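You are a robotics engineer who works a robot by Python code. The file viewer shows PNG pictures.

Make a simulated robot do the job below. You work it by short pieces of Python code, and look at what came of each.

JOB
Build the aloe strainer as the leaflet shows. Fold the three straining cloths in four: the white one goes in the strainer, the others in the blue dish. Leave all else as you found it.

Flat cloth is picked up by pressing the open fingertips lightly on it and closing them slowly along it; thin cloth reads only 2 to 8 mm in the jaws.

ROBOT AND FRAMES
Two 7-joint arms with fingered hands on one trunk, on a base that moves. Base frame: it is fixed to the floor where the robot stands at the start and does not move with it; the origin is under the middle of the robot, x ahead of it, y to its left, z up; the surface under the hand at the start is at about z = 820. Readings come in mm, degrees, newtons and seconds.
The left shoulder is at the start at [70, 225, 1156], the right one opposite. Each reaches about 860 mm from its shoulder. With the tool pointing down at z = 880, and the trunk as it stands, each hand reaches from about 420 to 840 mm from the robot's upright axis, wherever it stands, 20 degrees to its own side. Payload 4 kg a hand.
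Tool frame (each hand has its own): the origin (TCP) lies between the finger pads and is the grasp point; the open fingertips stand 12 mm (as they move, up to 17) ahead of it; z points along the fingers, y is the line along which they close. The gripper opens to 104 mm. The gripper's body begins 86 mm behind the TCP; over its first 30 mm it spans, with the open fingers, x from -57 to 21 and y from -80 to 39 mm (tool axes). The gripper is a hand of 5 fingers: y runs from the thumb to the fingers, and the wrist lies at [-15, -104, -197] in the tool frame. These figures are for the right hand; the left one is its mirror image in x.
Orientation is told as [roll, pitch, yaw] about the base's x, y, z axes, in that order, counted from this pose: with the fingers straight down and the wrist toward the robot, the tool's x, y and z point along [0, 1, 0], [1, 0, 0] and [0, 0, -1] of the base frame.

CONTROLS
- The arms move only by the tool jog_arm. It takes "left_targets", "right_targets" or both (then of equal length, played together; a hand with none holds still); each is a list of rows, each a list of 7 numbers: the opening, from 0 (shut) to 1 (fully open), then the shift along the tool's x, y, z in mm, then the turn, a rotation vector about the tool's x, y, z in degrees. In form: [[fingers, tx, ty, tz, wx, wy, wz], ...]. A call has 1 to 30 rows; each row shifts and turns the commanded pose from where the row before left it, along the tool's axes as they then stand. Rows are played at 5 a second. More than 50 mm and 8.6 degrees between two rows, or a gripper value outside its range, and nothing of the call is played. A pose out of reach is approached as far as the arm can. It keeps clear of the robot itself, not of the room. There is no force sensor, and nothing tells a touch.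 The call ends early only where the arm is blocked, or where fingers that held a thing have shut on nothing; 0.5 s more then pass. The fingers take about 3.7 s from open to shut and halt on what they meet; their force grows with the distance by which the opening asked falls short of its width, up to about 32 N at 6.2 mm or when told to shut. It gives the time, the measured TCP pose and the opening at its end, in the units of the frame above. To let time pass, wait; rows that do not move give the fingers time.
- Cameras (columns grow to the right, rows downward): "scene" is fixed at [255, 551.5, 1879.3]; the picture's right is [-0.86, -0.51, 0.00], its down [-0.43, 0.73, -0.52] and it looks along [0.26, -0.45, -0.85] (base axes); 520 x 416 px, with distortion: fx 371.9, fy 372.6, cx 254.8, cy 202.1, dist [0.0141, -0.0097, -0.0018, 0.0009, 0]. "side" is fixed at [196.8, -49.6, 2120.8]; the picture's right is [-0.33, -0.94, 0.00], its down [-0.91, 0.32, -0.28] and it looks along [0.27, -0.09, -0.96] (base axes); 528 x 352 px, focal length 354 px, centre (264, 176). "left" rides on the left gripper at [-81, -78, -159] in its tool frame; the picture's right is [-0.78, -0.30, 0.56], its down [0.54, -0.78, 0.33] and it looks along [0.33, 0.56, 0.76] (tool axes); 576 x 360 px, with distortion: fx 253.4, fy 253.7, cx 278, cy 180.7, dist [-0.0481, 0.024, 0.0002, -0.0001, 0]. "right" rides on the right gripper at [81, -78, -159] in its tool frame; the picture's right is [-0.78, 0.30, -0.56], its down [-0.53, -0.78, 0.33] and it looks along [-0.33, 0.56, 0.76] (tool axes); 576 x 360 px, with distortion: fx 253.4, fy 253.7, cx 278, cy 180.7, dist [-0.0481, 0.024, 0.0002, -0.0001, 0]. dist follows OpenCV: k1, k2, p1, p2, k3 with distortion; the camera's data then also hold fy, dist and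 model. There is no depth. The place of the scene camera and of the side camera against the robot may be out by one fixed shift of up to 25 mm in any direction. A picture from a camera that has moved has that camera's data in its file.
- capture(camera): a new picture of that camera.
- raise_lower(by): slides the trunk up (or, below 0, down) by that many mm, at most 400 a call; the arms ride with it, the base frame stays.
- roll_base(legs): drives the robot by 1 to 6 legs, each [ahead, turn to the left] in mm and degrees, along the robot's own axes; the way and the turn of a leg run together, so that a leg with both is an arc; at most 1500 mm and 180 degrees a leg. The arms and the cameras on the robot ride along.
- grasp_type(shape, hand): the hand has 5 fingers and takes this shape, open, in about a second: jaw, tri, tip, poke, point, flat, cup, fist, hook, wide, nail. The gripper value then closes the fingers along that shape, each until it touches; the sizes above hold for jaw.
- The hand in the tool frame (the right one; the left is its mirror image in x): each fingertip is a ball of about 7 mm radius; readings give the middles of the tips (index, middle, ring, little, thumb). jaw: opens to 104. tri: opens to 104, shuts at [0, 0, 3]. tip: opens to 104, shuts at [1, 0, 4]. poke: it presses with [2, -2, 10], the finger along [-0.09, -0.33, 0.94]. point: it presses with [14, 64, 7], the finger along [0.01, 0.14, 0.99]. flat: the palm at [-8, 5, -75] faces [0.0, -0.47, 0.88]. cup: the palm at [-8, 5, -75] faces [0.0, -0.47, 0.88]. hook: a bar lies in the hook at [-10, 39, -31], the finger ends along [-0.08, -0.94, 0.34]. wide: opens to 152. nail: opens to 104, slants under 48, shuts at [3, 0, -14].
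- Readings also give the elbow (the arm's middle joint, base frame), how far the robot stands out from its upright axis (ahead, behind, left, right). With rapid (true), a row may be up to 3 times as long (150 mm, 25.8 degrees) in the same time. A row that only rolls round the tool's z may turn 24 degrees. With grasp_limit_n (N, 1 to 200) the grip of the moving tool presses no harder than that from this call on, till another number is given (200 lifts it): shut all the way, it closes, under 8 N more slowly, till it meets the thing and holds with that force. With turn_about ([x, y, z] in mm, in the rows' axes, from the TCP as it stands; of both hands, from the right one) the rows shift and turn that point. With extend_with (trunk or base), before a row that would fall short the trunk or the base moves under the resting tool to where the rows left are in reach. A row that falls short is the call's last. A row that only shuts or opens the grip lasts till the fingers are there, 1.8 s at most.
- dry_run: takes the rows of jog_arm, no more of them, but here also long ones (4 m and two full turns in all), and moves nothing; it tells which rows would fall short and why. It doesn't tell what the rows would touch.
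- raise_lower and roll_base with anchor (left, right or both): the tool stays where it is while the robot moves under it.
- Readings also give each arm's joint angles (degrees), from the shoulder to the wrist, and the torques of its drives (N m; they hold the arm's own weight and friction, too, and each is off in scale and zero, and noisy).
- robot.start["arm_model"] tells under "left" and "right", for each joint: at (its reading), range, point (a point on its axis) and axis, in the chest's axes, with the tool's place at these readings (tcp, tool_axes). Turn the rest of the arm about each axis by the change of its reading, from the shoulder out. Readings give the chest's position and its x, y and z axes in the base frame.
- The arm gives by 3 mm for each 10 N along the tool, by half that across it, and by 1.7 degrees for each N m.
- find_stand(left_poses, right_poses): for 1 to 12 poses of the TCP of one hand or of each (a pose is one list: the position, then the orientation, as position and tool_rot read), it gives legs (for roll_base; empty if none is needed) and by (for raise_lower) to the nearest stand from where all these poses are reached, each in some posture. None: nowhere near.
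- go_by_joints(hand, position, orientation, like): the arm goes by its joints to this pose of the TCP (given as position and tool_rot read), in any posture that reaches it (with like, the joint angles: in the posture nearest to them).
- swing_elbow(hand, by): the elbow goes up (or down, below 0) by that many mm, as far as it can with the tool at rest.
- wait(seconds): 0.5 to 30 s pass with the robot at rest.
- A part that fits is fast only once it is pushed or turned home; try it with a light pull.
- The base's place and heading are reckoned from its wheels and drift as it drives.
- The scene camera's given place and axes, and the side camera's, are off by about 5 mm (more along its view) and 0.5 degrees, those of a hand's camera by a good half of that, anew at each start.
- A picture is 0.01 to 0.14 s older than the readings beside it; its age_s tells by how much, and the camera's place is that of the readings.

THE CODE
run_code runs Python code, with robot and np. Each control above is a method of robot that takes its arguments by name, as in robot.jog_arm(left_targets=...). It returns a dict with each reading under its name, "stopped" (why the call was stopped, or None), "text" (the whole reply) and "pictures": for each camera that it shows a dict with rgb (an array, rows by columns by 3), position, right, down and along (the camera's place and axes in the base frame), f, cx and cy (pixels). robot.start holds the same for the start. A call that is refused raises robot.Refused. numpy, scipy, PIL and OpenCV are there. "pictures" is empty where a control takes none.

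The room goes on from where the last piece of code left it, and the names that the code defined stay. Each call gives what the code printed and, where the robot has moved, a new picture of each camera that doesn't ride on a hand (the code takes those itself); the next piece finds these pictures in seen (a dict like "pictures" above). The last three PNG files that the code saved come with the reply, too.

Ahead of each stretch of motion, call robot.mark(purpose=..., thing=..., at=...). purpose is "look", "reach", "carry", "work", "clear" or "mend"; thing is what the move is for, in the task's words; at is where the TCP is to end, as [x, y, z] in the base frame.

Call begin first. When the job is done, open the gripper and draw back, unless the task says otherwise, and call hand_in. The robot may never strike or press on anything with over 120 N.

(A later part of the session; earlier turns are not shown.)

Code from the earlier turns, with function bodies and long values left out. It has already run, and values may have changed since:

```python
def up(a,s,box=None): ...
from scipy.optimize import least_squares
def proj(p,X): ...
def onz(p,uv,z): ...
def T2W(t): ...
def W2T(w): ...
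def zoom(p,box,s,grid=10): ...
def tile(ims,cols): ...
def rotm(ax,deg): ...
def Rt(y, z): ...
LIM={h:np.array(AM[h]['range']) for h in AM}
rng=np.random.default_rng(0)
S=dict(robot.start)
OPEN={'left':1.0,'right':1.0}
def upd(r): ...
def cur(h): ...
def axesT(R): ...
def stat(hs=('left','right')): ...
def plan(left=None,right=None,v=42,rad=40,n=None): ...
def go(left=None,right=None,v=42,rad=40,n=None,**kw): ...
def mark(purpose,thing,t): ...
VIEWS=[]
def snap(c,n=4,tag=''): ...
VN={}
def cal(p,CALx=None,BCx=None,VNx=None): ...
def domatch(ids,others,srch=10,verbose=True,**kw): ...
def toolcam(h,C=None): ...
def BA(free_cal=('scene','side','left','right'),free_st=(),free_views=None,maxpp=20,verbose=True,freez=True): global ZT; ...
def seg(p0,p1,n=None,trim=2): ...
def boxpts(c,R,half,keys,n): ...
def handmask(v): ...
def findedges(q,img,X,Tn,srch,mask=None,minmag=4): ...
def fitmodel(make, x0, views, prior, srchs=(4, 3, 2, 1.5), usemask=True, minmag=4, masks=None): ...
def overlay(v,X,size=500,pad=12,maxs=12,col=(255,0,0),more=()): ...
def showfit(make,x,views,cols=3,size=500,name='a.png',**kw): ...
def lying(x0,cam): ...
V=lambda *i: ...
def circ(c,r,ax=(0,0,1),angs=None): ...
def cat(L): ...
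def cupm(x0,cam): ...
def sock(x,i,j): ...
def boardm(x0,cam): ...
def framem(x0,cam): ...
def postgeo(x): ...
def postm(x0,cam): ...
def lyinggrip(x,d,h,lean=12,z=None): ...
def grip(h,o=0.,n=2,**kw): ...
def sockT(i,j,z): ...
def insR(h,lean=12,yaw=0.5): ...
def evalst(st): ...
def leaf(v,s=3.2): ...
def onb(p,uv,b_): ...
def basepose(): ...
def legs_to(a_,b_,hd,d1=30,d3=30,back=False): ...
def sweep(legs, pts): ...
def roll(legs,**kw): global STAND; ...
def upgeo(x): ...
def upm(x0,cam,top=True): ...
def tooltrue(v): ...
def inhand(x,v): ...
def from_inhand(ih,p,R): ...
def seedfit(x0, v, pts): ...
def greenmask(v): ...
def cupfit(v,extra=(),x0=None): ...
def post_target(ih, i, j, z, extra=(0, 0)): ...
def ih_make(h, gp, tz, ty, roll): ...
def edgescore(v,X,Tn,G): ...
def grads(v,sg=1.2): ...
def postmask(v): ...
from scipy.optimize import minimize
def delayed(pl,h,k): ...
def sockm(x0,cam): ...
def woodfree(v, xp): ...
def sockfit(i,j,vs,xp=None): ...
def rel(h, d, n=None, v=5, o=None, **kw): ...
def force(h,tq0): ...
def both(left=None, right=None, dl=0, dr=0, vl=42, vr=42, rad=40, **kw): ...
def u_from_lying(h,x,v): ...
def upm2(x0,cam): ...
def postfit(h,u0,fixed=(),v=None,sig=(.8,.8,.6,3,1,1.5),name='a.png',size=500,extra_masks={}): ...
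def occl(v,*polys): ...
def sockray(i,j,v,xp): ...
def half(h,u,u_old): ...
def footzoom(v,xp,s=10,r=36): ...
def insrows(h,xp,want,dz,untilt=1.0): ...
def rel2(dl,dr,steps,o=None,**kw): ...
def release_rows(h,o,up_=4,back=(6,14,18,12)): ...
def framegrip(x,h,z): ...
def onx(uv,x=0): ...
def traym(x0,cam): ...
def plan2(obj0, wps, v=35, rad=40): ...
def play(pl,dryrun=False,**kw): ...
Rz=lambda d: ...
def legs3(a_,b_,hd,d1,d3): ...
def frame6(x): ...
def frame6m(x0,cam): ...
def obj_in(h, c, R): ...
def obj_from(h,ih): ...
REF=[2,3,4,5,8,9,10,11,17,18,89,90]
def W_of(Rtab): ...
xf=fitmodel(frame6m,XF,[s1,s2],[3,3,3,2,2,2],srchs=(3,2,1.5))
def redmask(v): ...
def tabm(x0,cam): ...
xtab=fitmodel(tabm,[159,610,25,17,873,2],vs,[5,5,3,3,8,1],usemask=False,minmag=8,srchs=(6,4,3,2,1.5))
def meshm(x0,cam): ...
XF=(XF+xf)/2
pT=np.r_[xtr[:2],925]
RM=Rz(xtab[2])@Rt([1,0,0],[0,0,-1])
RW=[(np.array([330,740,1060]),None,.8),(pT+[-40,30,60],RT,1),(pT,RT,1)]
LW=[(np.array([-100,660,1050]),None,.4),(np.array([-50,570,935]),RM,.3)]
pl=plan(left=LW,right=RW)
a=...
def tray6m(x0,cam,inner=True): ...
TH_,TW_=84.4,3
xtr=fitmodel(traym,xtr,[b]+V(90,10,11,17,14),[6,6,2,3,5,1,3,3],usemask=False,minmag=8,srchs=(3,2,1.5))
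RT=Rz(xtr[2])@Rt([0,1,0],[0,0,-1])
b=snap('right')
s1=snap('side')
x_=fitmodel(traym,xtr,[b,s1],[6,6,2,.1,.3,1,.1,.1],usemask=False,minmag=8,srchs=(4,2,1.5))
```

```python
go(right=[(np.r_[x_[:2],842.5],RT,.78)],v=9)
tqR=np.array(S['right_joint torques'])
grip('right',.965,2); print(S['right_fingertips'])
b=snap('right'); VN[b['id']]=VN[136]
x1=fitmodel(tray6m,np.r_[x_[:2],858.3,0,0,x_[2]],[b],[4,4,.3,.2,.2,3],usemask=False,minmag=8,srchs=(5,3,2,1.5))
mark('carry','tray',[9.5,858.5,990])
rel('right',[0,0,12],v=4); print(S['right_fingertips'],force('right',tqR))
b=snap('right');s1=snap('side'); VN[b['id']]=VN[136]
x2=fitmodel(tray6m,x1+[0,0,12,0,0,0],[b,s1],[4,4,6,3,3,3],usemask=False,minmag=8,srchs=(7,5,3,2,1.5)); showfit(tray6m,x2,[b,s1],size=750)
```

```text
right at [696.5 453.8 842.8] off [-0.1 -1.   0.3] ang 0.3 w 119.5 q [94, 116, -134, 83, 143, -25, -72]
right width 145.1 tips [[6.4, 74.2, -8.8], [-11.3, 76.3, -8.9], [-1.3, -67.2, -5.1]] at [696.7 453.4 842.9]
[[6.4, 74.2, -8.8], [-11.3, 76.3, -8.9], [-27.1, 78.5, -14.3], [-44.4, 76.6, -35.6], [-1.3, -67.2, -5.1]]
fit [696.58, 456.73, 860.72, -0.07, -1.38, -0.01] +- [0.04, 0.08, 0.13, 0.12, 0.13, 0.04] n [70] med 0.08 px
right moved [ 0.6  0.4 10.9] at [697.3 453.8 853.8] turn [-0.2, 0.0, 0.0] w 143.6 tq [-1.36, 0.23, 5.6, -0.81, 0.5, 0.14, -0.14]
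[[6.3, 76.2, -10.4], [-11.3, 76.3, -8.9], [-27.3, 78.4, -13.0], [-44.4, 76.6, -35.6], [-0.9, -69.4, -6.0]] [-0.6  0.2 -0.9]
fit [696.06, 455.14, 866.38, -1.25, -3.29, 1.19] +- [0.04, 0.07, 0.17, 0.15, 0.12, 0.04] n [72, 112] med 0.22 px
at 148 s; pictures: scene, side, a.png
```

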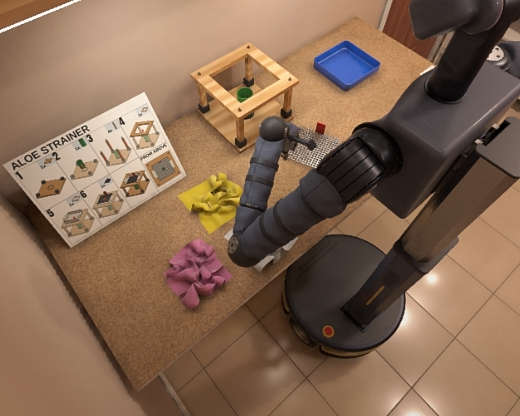

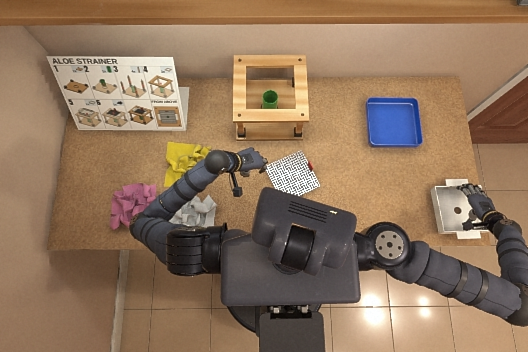

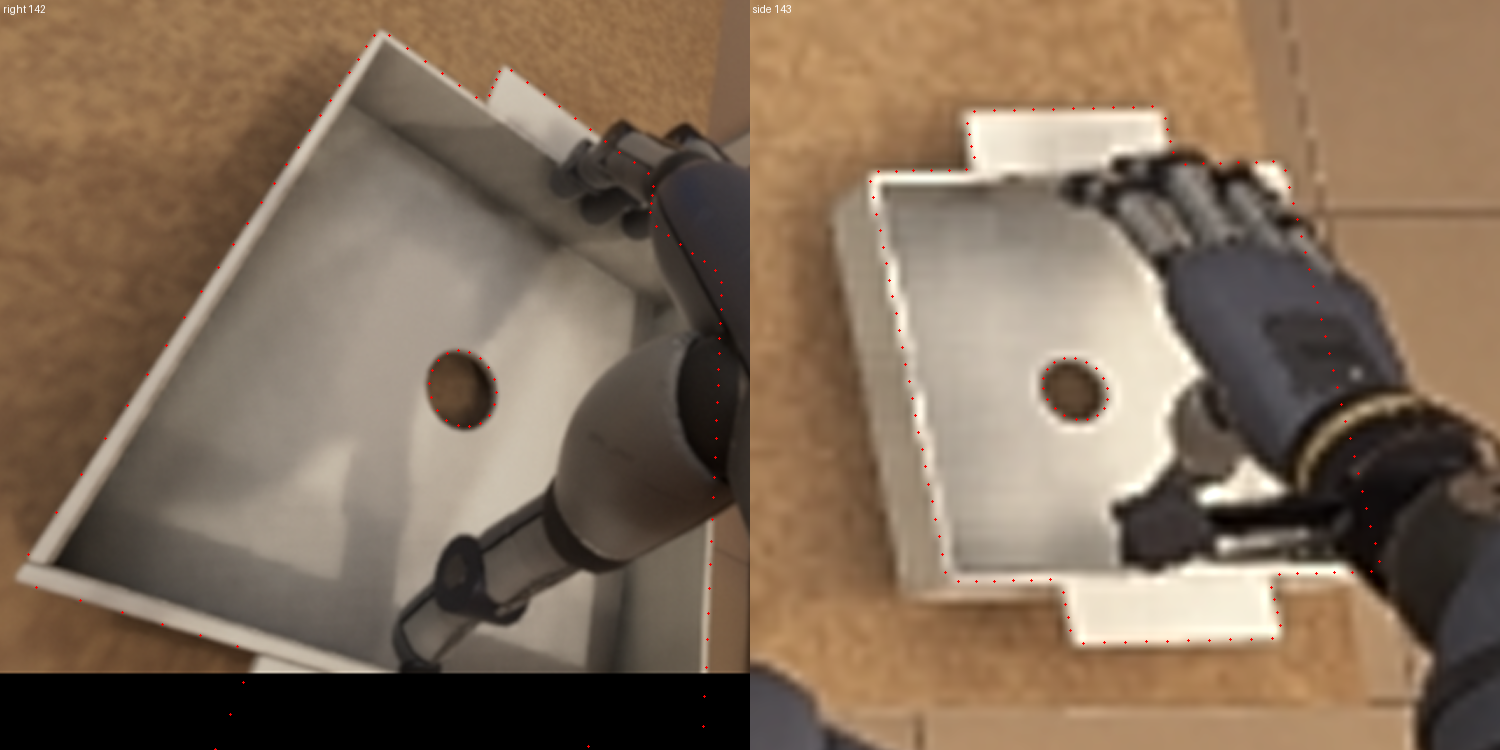

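```python
mark('mend','tray',[697,454,828.5])
R=cur('right')[1]; dn=lambda d,o:[o]+[float(v) for v in R.T@np.array([0,0,-d])]+[0,0,0]
upd(robot.jog_arm(right_targets=[dn(5,.965),dn(5,.965),dn(2,.84),dn(0,.84),dn(6,.84),dn(7,.84)])); OPEN['right']=.84
stat(['right']); print(S['right_fingertips'])
b=snap('right');s1=snap('side'); VN[b['id']]=VN[136]
x1=fitmodel(tray6m,np.r_[x2[:2],858.3,0,0,1],[b,s1],[4,4,1,1,1,3],usemask=False,minmag=8,srchs=(5,3,2,1.5))
grip('right',1,2); print(S['right_fingertips'])
b=snap('right');s1=snap('side'); VN[b['id']]=VN[136]
x1=fitmodel(tray6m,x1,[b,s1],[4,4,2,2,2,3],usemask=False,minmag=8,srchs=(5,3,2,1.5))
mark('carry','tray',[9.5,858.5,975])
rel('right',[0,0,15],v=4); print(S['right_fingertips'],force('right',tqR))
b=snap('right');s1=snap('side'); VN[b['id']]=VN[136]
x2=fitmodel(tray6m,x1+[0,0,14,0,0,0],[b,s1],[4,4,6,3,3,3],usemask=False,minmag=8,srchs=(7,5,3,2,1.5)); showfit(tray6m,x2,[b,s1],size=750)
```

```text
right T [696.6 455.4 842.7] xyz [[-0.999, 0.033, -0.026], [0.031, 0.997, 0.065], [0.028, 0.064, -0.998]] w 125.3 q [99, 119, -136, 84, 143, -23, -76] elb [559.0, 135.0, 1225.0]
t 150.0 chest [178.0, -98.5, 1262.3] base [182.3, -103.8, -18.4]
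[[6.5, 60.9, -0.8], [-11.0, 65.3, -2.1], [-27.1, 84.0, -15.0], [-43.3, 67.8, -27.7], [-0.2, -51.9, 1.8]]
fit [695.76, 456.61, 862.63, -0.15, -2.1, 1.17] +- [0.04, 0.22, 0.18, 0.13, 0.11, 0.05] n [70, 117] med 0.26 px
right width 148.3 tips [[6.0, 76.3, -11.1], [-10.8, 77.7, -11.1], [-3.4, -70.4, -6.9]] at [696.9 460.6 840.6]
[[6.0, 76.3, -11.1], [-10.8, 77.7, -11.1], [-27.2, 85.1, -17.7], [-45.5, 77.4, -37.7], [-3.4, -70.4, -6.9]]
fit [696.95, 462.22, 865.88, -0.02, -4.56, 2.43] +- [0.05, 0.07, 0.15, 0.1, 0.11, 0.05] n [77, 109] med 0.15 px
right moved [ 0.5 -4.1  6.7] at [697.4 456.5 847.3] turn [-2.39, 0.56, 0.52] w 149.4 tq [-3.37, 0.58, 3.15, -0.09, 0.03, -0.37, -0.02]
[[7.4, 78.1, -12.0], [-11.1, 79.4, -11.1], [-26.7, 82.5, -15.5], [-45.5, 77.4, -37.7], [3.2, -70.7, -5.5]] [1.7 2.1 3.7]
fit [695.31, 462.82, 873.61, -5.32, -3.64, 3.11] +- [0.11, 0.14, 0.29, 0.27, 0.17, 0.11] n [32, 90] med 0.47 px
at 153 s; pictures: scene, side, a.png
```

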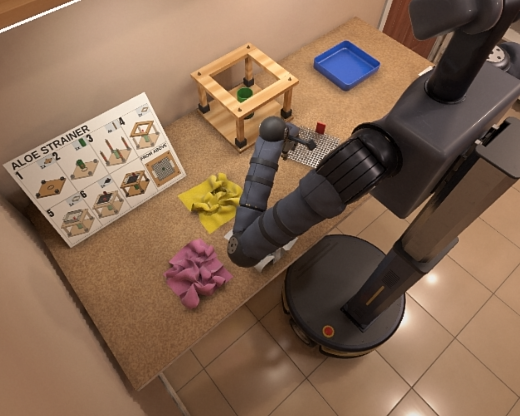

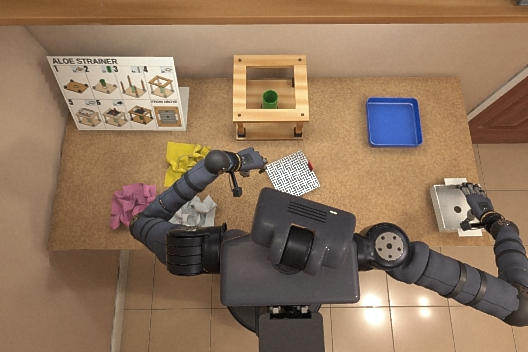

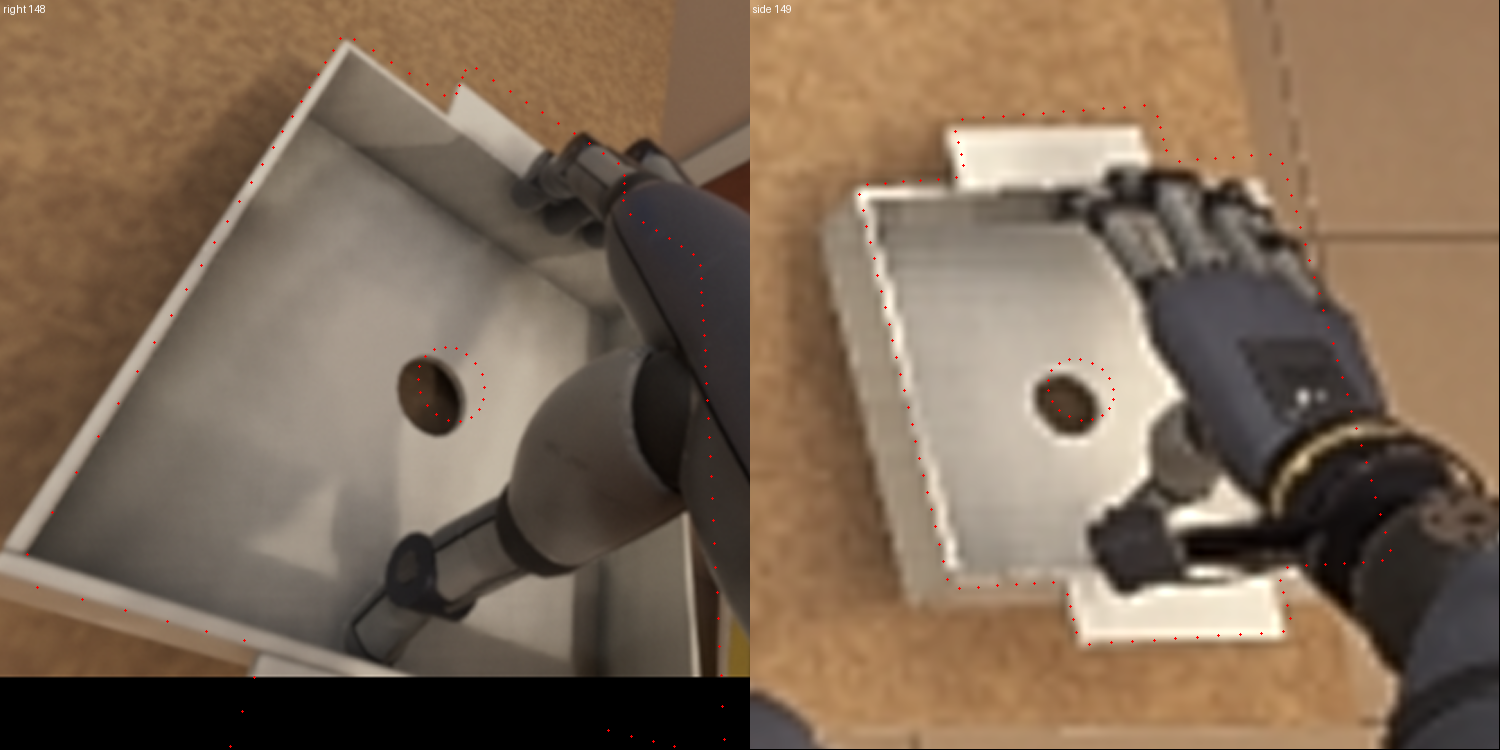

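```python
def seedtray(x0,pts):
    def r(x):
        c,R=frame6(x); return np.r_[np.concatenate([proj(cal(v),T2W(c+R@np.array(l,float)))-uv for v,l,uv in pts]),(x-x0)/10]
    return least_squares(r,x0).x
def gridfit(make,x0,vs,ranges,masks=None):
    Gs=[(grads(v)[0],np.zeros(v['rgb'].shape[:2],np.float32)) for v in vs]; f=make(x0,0); best=[]
    for k in range(60):
        x=np.array(x0)+np.array(ranges)*rng.uniform(-1,1,len(x0))
        r=minimize(lambda w:-sum(edgescore(v,*f(x+w),G) for v,G in zip(vs,Gs)),np.zeros(len(x0)),method='Powell',options=dict(maxfev=150,xtol=.1)); best.append((r.fun,x+r.x))
    return min(best,key=lambda t:t[0])[1]
xg=gridfit(tray6m,[695,456,870,0,-8,1],[b,s1],[3,5,4,2,3,2]); 
x2=fitmodel(tray6m,xg,[b,s1],[4,4,6,3,3,3],usemask=False,minmag=8,srchs=(3,2,1.5)); showfit(tray6m,x2,[b,s1],size=750)
stat(['right'])
```

```text
fit [694.33, 458.03, 871.8, -0.47, -7.44, 1.23] +- [0.05, 0.08, 0.16, 0.14, 0.15, 0.06] n [77, 110] med 0.39 px
right T [697.4 456.5 847.3] xyz [[-1.0, 0.023, -0.01], [0.023, 1.0, 0.017], [0.011, 0.017, -1.0]] w 149.4 q [94, 117, -133, 84, 142, -24, -72] elb [564.0, 144.0, 1239.0]
t 153.0 chest [179.7, -102.3, 1262.1] base [182.3, -103.8, -18.4]
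at 153 s; pictures: a.png
```

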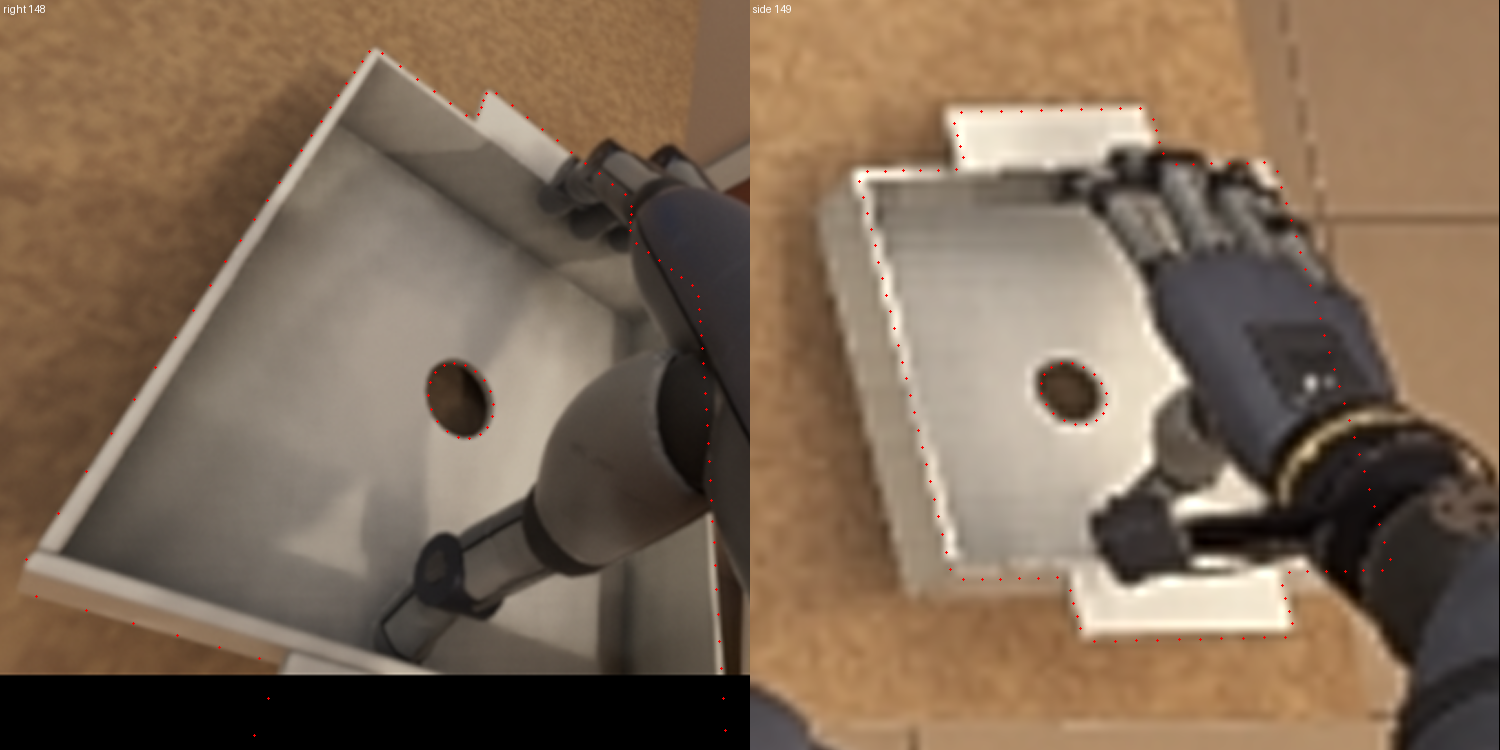

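```python
p,R=cur('right'); piv=p+W2T(R@[0,80,-12]); Rn=R@rotm([1,0,0],-7.5); pn=piv-W2T(Rn@[0,80,-12])+[0,0,4]
mark('mend','tray',[696,456,852])
RT2=Rz(1.2)@Rt([0,1,0],[0,0,-1])@rotm([0,1,0],-8); print(axesT(RT2))
go(right=[(pn,Rn,1.0)],n=4)
grip('right',.76,1)
go(right=[([695.5,455.5,853],RT2,.76)],n=3)
print(S['right_fingertips'])
b=snap('right');s1=snap('side'); VN[b['id']]=VN[136]
x1=fitmodel(tray6m,[695,456,858.3,0,0,1.2],[b,s1],[4,4,2,2,2,3],usemask=False,minmag=8,srchs=(7,5,3,2,1.5)); showfit(tray6m,x1,[b,s1],size=650)
p,R=cur('right'); print([np.round(p+W2T(R@np.array(t)),1).tolist() for t in S['right_fingertips']])
```

```text
[[-0.99, -0.021, -0.139], [-0.021, 1.0, 0.0], [0.139, 0.003, -0.99]]
right at [696.8 460.  841.8] off [-0.8  1.1  0.8] ang 0.5 w 150.8 q [109, 125, -138, 82, 138, -29, -78]
right width 118.4 tips [[6.0, 69.5, -2.8], [-10.7, 69.4, -2.4], [-0.9, -43.9, 3.6]] at [695.8 464.8 849.3]
right at [696.9 447.1 842.8] off [  1.4  -8.4 -10.2] ang 2.4 w 116.6 q [88, 116, -131, 90, 130, -16, -65]
[[6.1, 66.4, -0.6], [-11.2, 65.1, 0.8], [-26.7, 66.4, -3.2], [-42.7, 62.8, -23.5], [-0.2, -67.2, -2.0]]
fit [697.31, 467.14, 854.87, 1.35, -7.09, -2.3] +- [0.22, 0.48, 0.68, 0.4, 0.18, 0.18] n [21, 75] med 0.42 px
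[[689.7, 513.4, 839.9], [707.1, 512.4, 840.8], [721.9, 514.1, 846.7], [735.2, 511.6, 869.1], [697.9, 380.1, 847.5]]
at 158 s; pictures: scene, side, a.png
```

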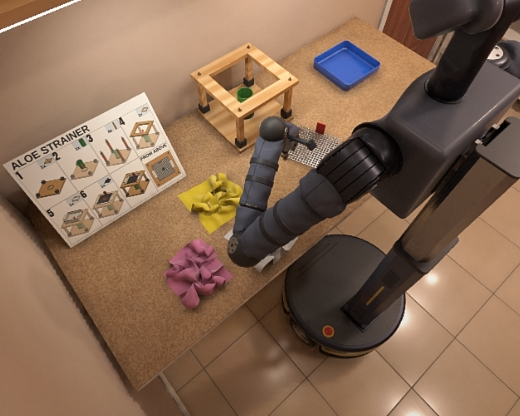

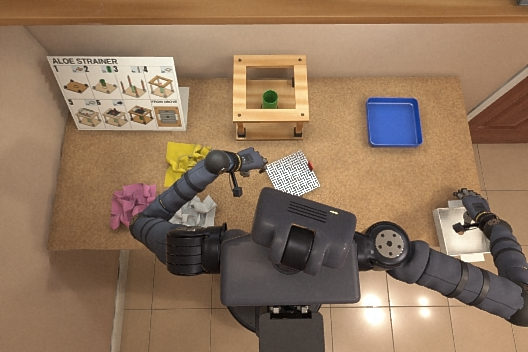

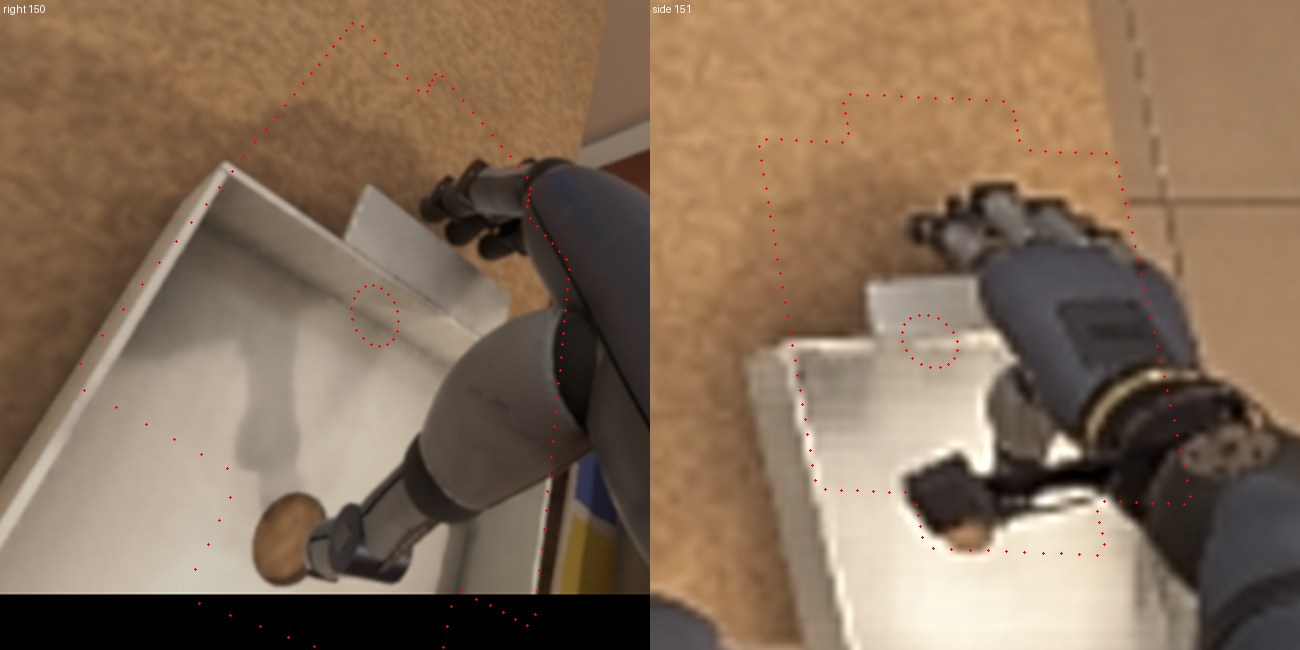

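```python
print(W2T(onz(cal(s1),[(438.5,208.5)],858.3)))
xg=gridfit(lambda x0,c:(lambda f:(lambda x:f(np.r_[x[:2],858.3,0,0,x[2]])))(tray6m(x0,c)),[695,375,1],[b,s1],[8,10,4]); print(xg)
x1=fitmodel(tray6m,np.r_[xg[:2],858.3,0,0,xg[2]],[b,s1],[4,4,2,2,2,3],usemask=False,minmag=8,srchs=(3,2,1.5)); showfit(tray6m,x1,[b,s1],size=650)
stat(['right'])
```

```text
[[614.  452.6 858.3]]
[699.4 379.6   5.3]
fit [699.65, 377.68, 856.45, 0.03, 0.72, 4.5] +- [0.05, 0.15, 0.25, 0.15, 0.17, 0.07] n [51, 98] med 0.19 px
right T [696.9 447.1 842.8] xyz [[-0.991, -0.021, -0.129], [-0.016, 0.999, -0.04], [0.129, -0.038, -0.991]] w 116.6 q [88, 116, -131, 90, 130, -16, -65] elb [565.0, 146.0, 1255.0]
t 158.2 chest [179.1, -103.0, 1262.9] base [182.3, -103.8, -18.4]
at 158 s; pictures: a.png
```

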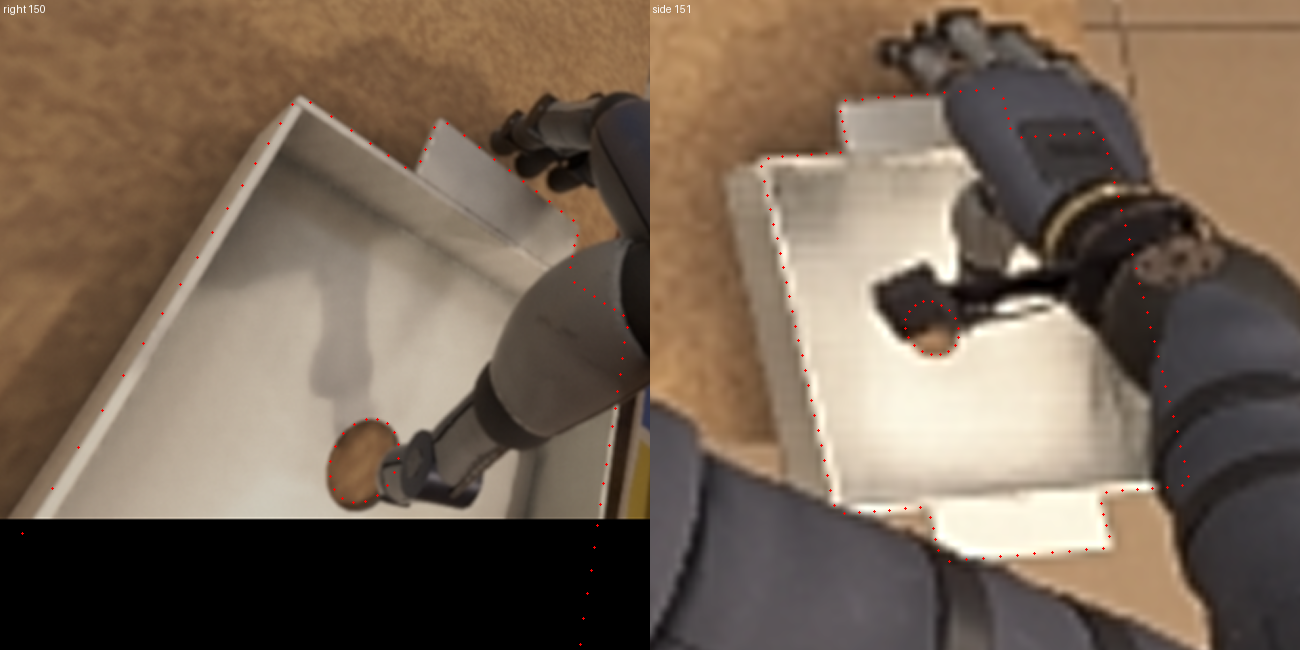

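```python
p,R=cur('right')
RT3=Rz(4.5)@Rt([0,1,0],[0,0,-1])@rotm([0,1,0],-2)
mark('mend','tray',[699.5,377.5,833])
go(right=[(p+[0,0,42],None,.77),([699.5,378,884],RT3,.77),([699.5,377.7,870],RT3,.77)],v=22,rad=14)
print(S['right_fingertips'])
b=snap('right');s1=snap('side'); domatch([b['id']],REF,verbose=False); BA(free_cal=(),freez=False,free_st=(),free_views=[b['id']])
x1=fitmodel(tray6m,[699.5,377.5,858.3,0,0,4.5],[b,s1],[4,4,.2,.1,.1,3],usemask=False,minmag=8,srchs=(4,3,2,1.5)); showfit(tray6m,x1,[b,s1],size=650)
p,R=cur('right'); print([np.round(p+W2T(R@np.array(t)),1).tolist() for t in S['right_fingertips']])
```

```text
right at [699.7 378.5 870.1] off [0.2 0.8 0.1] ang 0.6 w 116.6 q [92, 129, -125, 87, 134, -36, -78]
[[6.2, 65.3, -1.1], [-11.2, 65.1, 0.8], [-26.7, 66.4, -3.2], [-42.7, 62.8, -23.5], [-0.5, -65.6, -2.5]]
cost 1 n 3 med 0.32 90% 0.34 ZT 819.91 +-1.00
 view 152 [0.11, 0.19, 0.1, -0.0, -0.02, 0.05]
fit [698.45, 377.5, 858.6, -0.12, 0.08, 4.43] +- [0.05, 0.1, 0.15, 0.1, 0.12, 0.05] n [73, 115] med 0.17 px
[[688.1, 443.1, 870.6], [705.5, 444.3, 869.4], [720.7, 446.9, 874.1], [736.0, 444.6, 895.1], [705.4, 313.2, 873.0]]
at 160 s; pictures: scene, side, a.png
```

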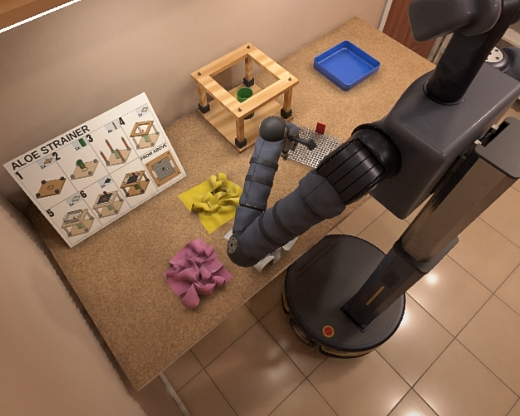

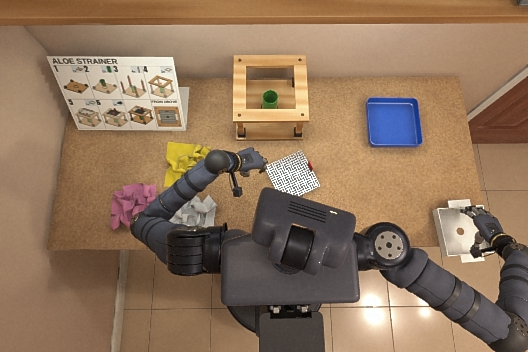

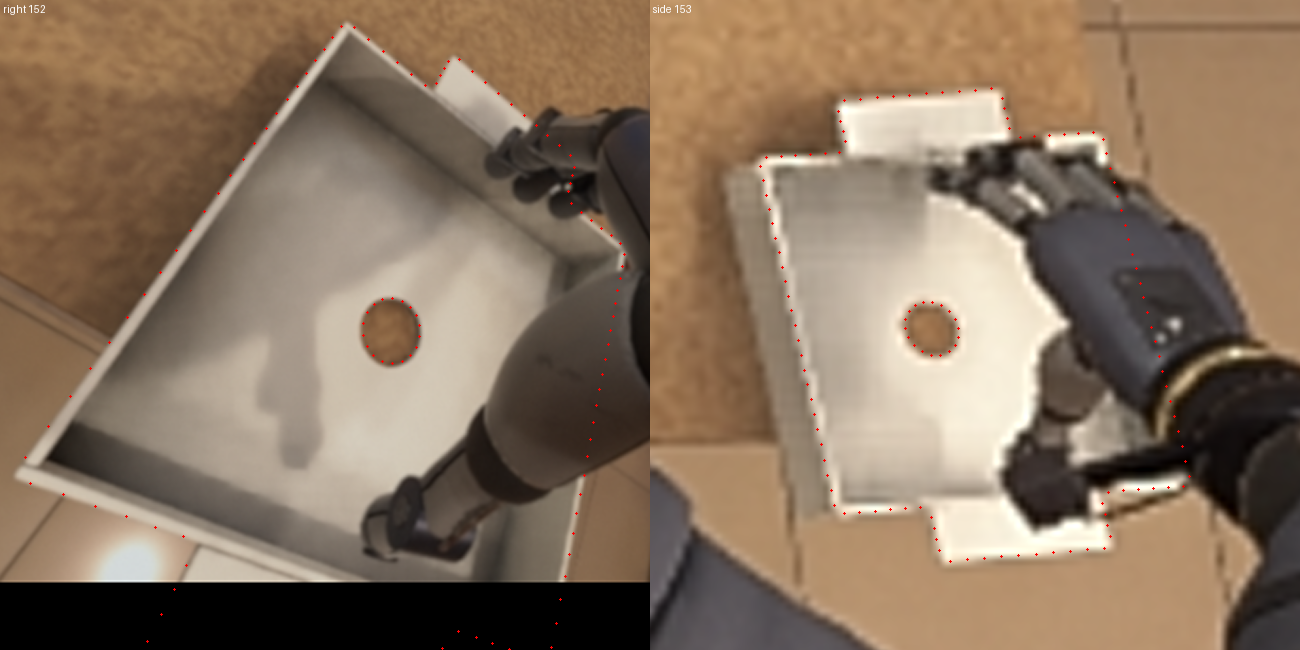

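```python
def tips_T(h):
    p,R=cur(h); return np.array([p+W2T(R@np.array(t)) for t in S[h+'_fingertips']])
rel('right',[-1.2,0,-36.5],n=5)
print(tips_T('right'))
if abs(cur('right')[0][2]-833.6)<1.2:
    tqR=np.array(S['right_joint torques'])
    grip('right',.97,2); print(S['right_fingertips']); print(tips_T('right'),force('right',tqR))
    b=snap('right');s1=snap('side')
    x2=fitmodel(tray6m,x1+[0,0,2,0,0,1],[b,s1],[4,4,3,2,2,3],usemask=False,minmag=8,srchs=(7,5,3,2,1.5)); showfit(tray6m,x2,[b,s1],size=650)
```

```text
right moved [ -1.1   0.6 -36.9] at [698.6 379.1 833.2] turn [0.0, 0.0, 0.0] w 116.6 tq [-5.08, -2.29, 5.6, 0.52, 0.46, 0.08, -0.12]
[[687.  443.7 833.7]
 [704.5 444.9 832.5]
 [719.6 447.5 837.2]
 [734.9 445.2 858.2]
 [704.4 313.8 836.1]]
right width 146.5 tips [[6.3, 79.6, -10.9], [-9.9, 74.1, -8.3], [-1.0, -67.1, -4.6]] at [698.5 379.1 832.9]
[[6.3, 79.6, -10.9], [-9.9, 74.1, -8.3], [-27.2, 78.9, -13.5], [-43.5, 73.1, -32.7], [-1.0, -67.1, -4.6]]
[[685.2 457.9 843.1]
 [701.9 453.7 841.2]
 [718.5 459.9 847.2]
 [734.4 455.5 867.1]
 [704.8 312.3 837.9]] [-0.9 -0.5 -1.1]
fit [698.05, 383.88, 862.99, -1.34, -1.05, 5.61] +- [0.04, 0.1, 0.14, 0.11, 0.12, 0.05] n [68, 113] med 0.23 px
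at 163 s; pictures: scene, side, a.png
```

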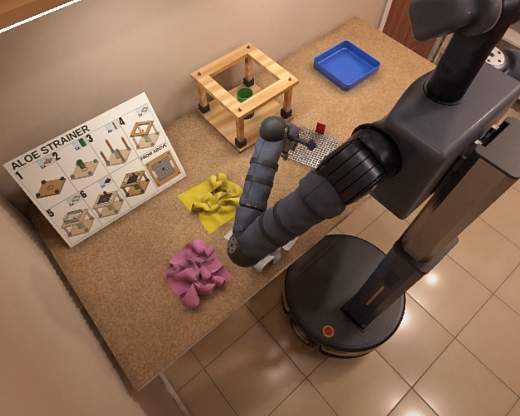

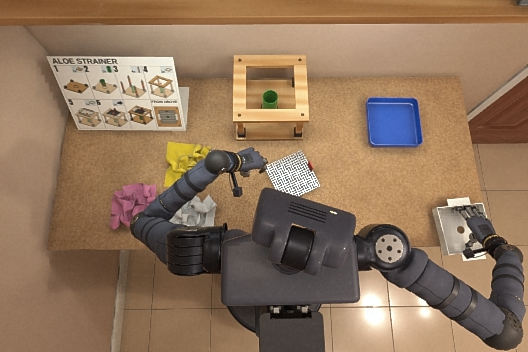

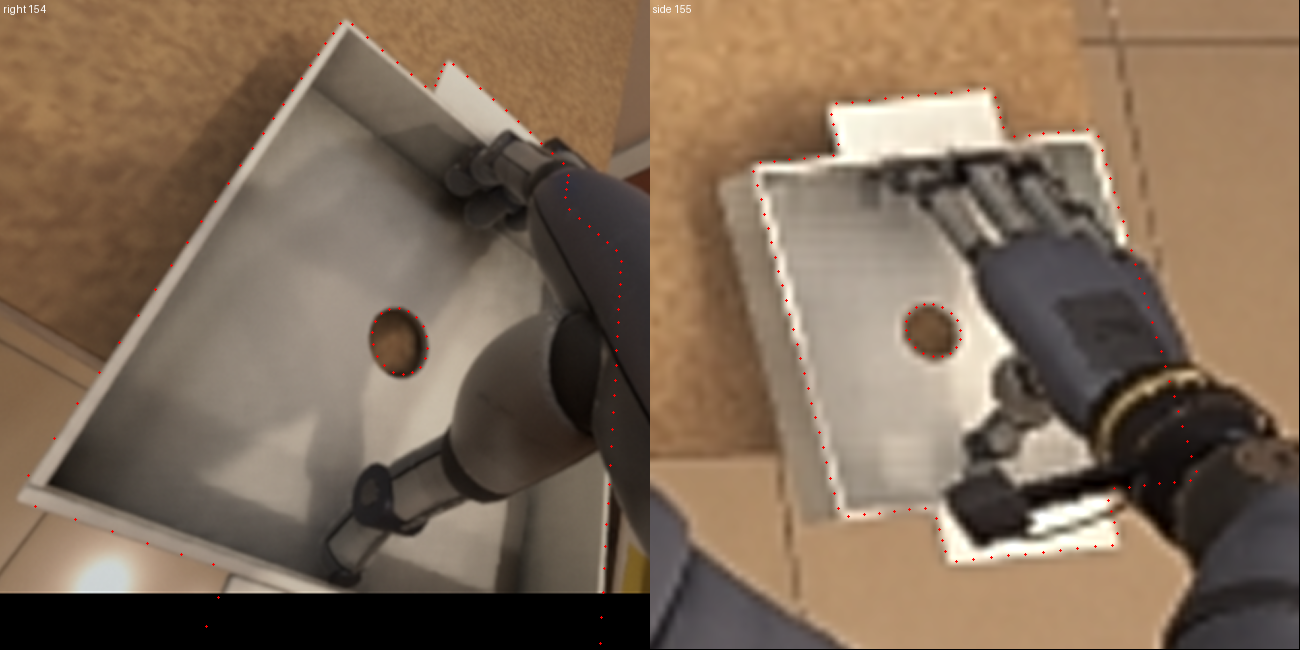

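```python
stat()
import inspect
print(XF,x2)
print(len(VIEWS))
```

```text
left T [-49.3 570.  933.9] xyz [[-0.423, 0.906, -0.002], [0.906, 0.423, -0.002], [-0.001, -0.002, -1.0]] w 30.2 q [18, 37, -37, 133, -129, 80, 173] elb [-379.0, 366.0, 1007.0]
right T [698.5 379.1 832.9] xyz [[-0.996, -0.082, -0.044], [-0.082, 0.997, -0.005], [0.044, -0.002, -0.999]] w 146.5 q [99, 128, -133, 83, 134, -34, -81] elb [532.0, 90.0, 1214.0]
t 163.2 chest [179.5, -103.1, 1258.7] base [182.3, -103.9, -18.4]
[   9.5  858.5 1003.4    0.    -0.1    0.6] [698.1 383.9 863.   -1.3  -1.1   5.6]
156
at 163 s; pictures: none, as the robot has not moved
```

```python
vs=[snap(c) for c in ('right','side','scene','left')]
print([v['id'] for v in vs])
tile([zoom(v,(0,0,v['rgb'].shape[1],v['rgb'].shape[0]),1.6,0) for v in vs],2).save('a.png')
print(S['right_fingertips'])
```

```text
[156, 157, 158, 159]
[[6.3, 79.6, -10.9], [-9.9, 74.1, -8.3], [-27.2, 78.9, -13.5], [-43.5, 73.1, -32.7], [-1.0, -67.1, -4.6]]
at 163 s; pictures: a.png
```

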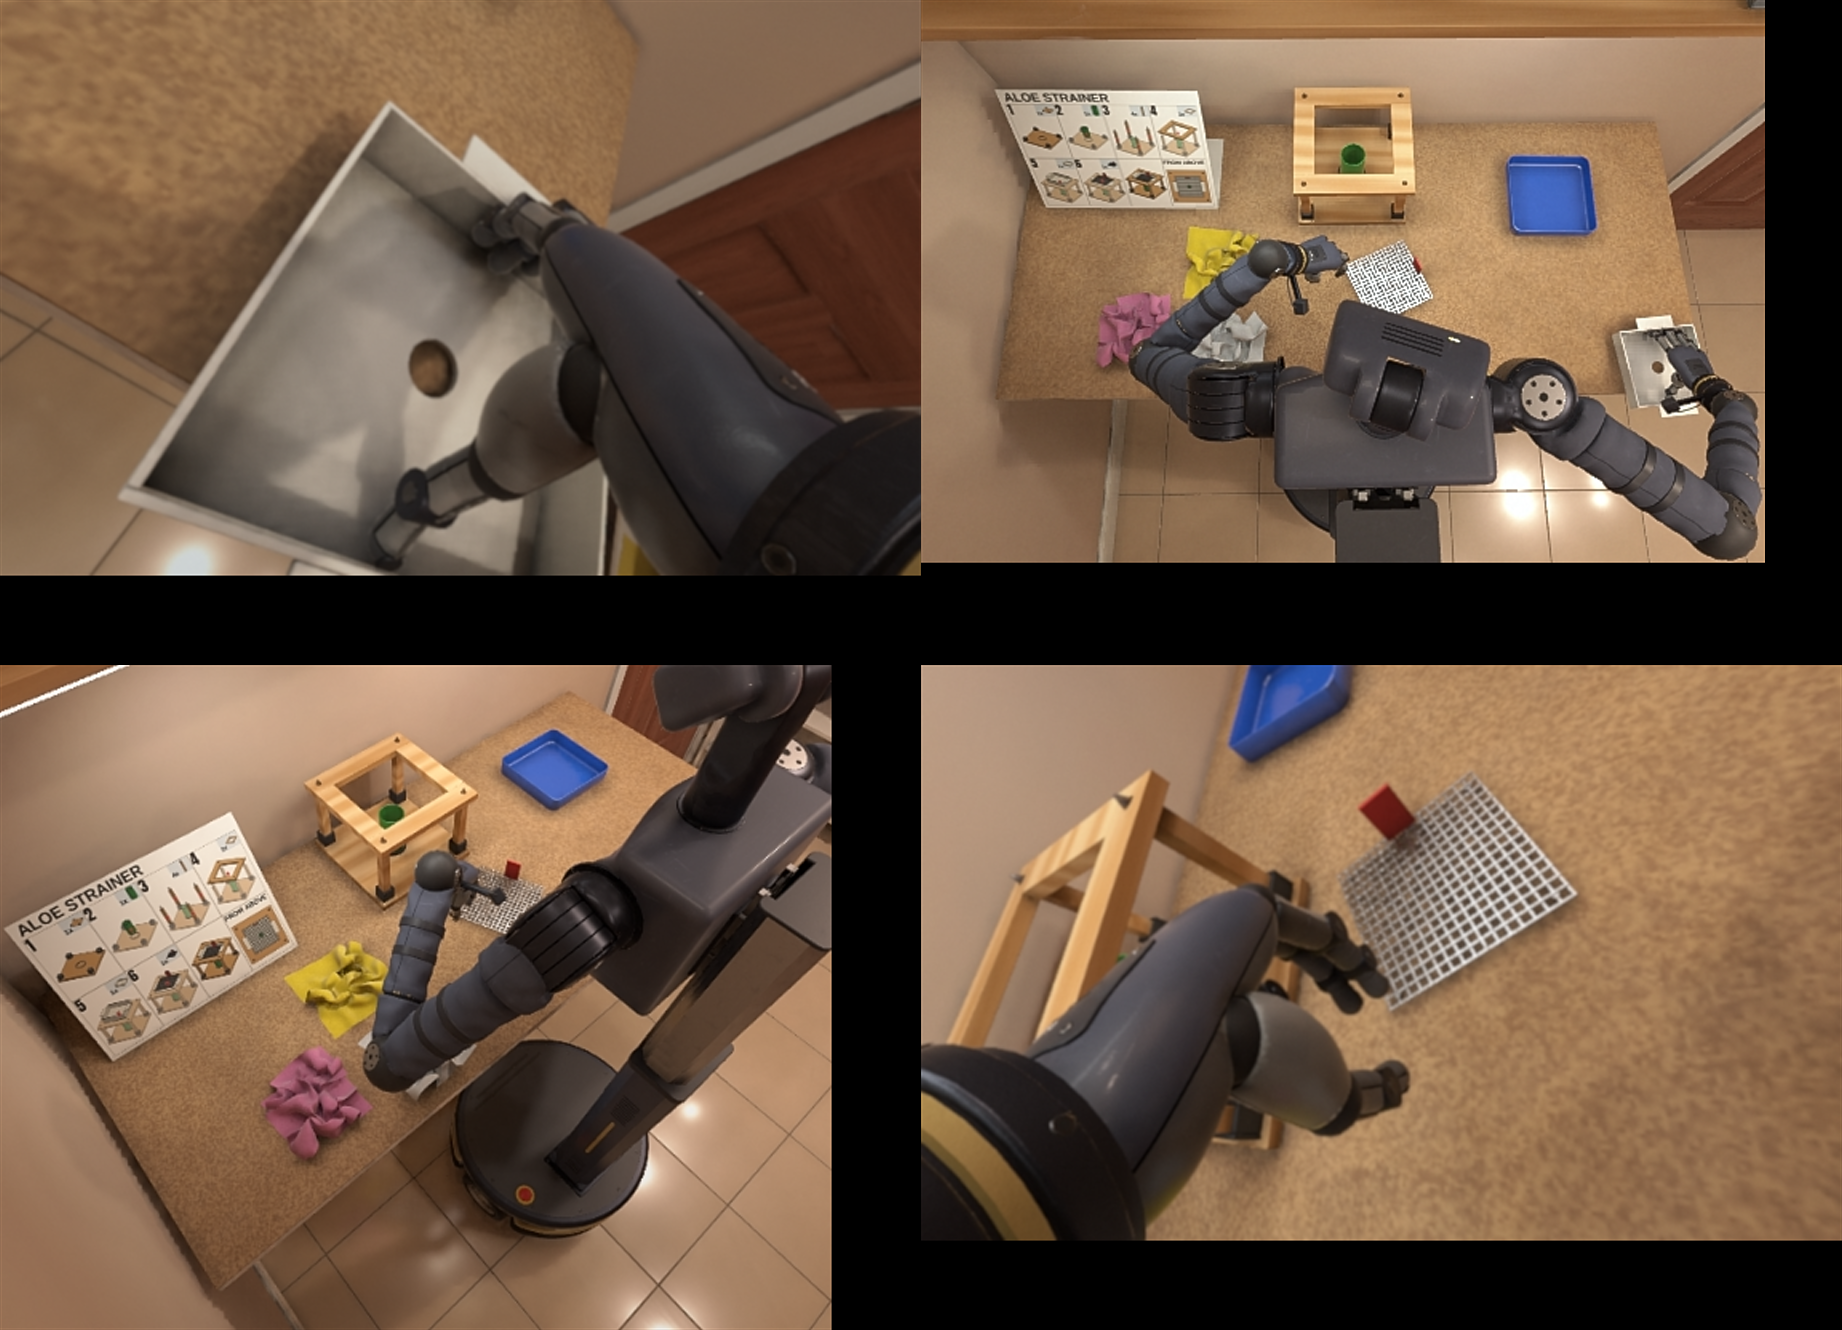

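```python
print(LIM['right'].T)
x2b=fitmodel(tray6m,x2,V(156,157),[5,5,5,3,3,3],usemask=False,minmag=8)
IH0=obj_in('right',*frame6(x2b)); print(IH0[0])
p,R=cur('right')
pl=plan(right=[(p+[-10,25,6],None,OPEN['right']),(p+[-45,85,10],None,OPEN['right'])],v=16,rad=15)
if play(pl,True):
    mark('carry','tray',p+[-45,85,10])
    play(pl)
    vs=[snap(c) for c in ('right','side')]
    xp=obj_from('right',IH0); print('pred',xp)
    x3=fitmodel(tray6m,xp,vs,[5,5,5,3,3,3],usemask=False,minmag=8)
    print(obj_in('right',*frame6(x3))[0], S['right_fingertips'])
    showfit(tray6m,x3,vs,2,800)
```

```text
[[ -66.  -23. -147.    2. -164. -115. -172.]
 [ 170.  147.  147.  144.  164.  115.  172.]]
fit [698.09, 383.47, 863.15, -1.26, -1.0, 5.63] +- [0.04, 0.09, 0.14, 0.11, 0.12, 0.05] n [66, 115] med 0.22 px
[ -1.3   4.3 -30.3]
9 every row is in reach
right track: max err 0.0 min margin 15 q end [  92  118 -132   94  127  -21  -63] elbow end [ 562.  148. 1240.] min elbow z 1207
right at [653.4 463.7 842.7] off [-0.2 -0.3 -0.2] ang 0.0 w 145.8 q [91, 118, -132, 93, 131, -20, -66] elb [563.0, 141.0, 1247.0]
pred [652.9 468.1 873.   -1.3  -1.    5.6]
fit [653.29, 469.24, 868.23, -0.78, 2.73, 5.77] +- [0.11, 0.2, 0.21, 0.14, 0.16, 0.08] n [55, 115] med 0.23 px
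[ -1.5   5.4 -25.5] [[6.4, 80.7, -12.9], [-11.2, 77.3, -8.0], [-28.1, 81.1, -14.9], [-44.8, 74.3, -33.8], [2.0, -64.9, -2.4]]
at 165 s; pictures: scene, side, a.png
```

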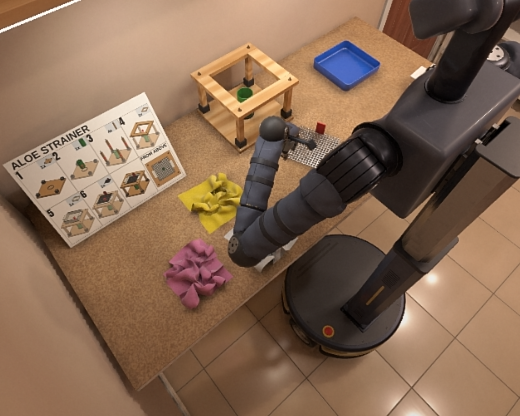

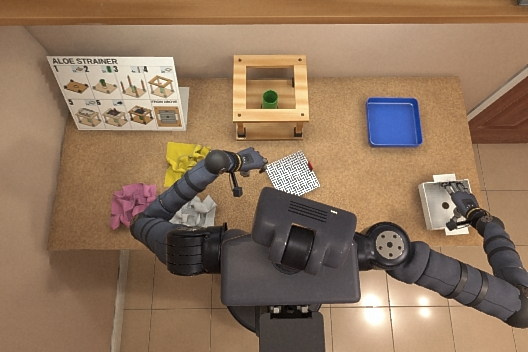

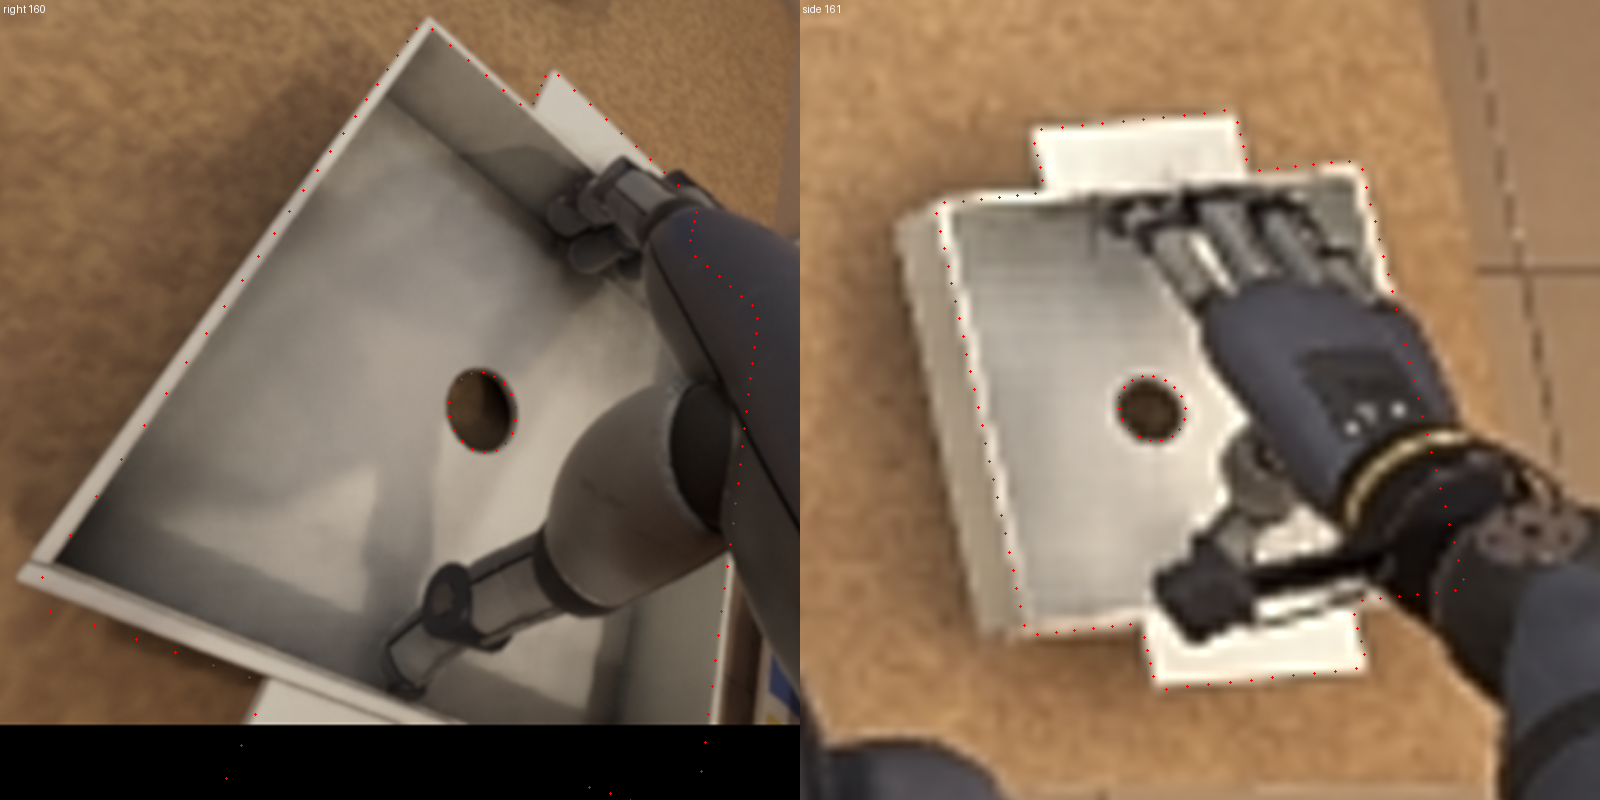

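```python
for st in ([653.3,469,868,-1,5,5.8],[653.3,469,866,-1,2,5.8],[653.3,469,870,-1,-2,5.8],[653,469,864,-1,6,5.8]):
    x=fitmodel(tray6m,np.array(st,float),V(160,161),[5,5,8,5,5,3],srchs=(8,6,4,3,2,1.5),usemask=False,minmag=8)
tile([zoom(v,(40,30,440,360),2.2,20) for v in V(156,160)],2).save('a.png')
showfit(tray6m,x,V(160,161),2,800,name='b.png')
```

```text
fit [651.63, 469.89, 871.73, -0.59, 0.54, 4.43] +- [0.03, 0.06, 0.14, 0.12, 0.12, 0.04] n [68, 116] med 0.19 px
fit [651.63, 469.89, 871.73, -0.59, 0.54, 4.43] +- [0.03, 0.06, 0.14, 0.12, 0.12, 0.04] n [68, 116] med 0.19 px
fit [651.63, 469.89, 871.76, -0.57, 0.51, 4.44] +- [0.03, 0.06, 0.13, 0.11, 0.12, 0.04] n [69, 116] med 0.18 px
fit [651.63, 469.89, 871.73, -0.59, 0.54, 4.43] +- [0.03, 0.06, 0.14, 0.12, 0.13, 0.04] n [68, 116] med 0.19 px
at 165 s; pictures: a.png, b.png
```

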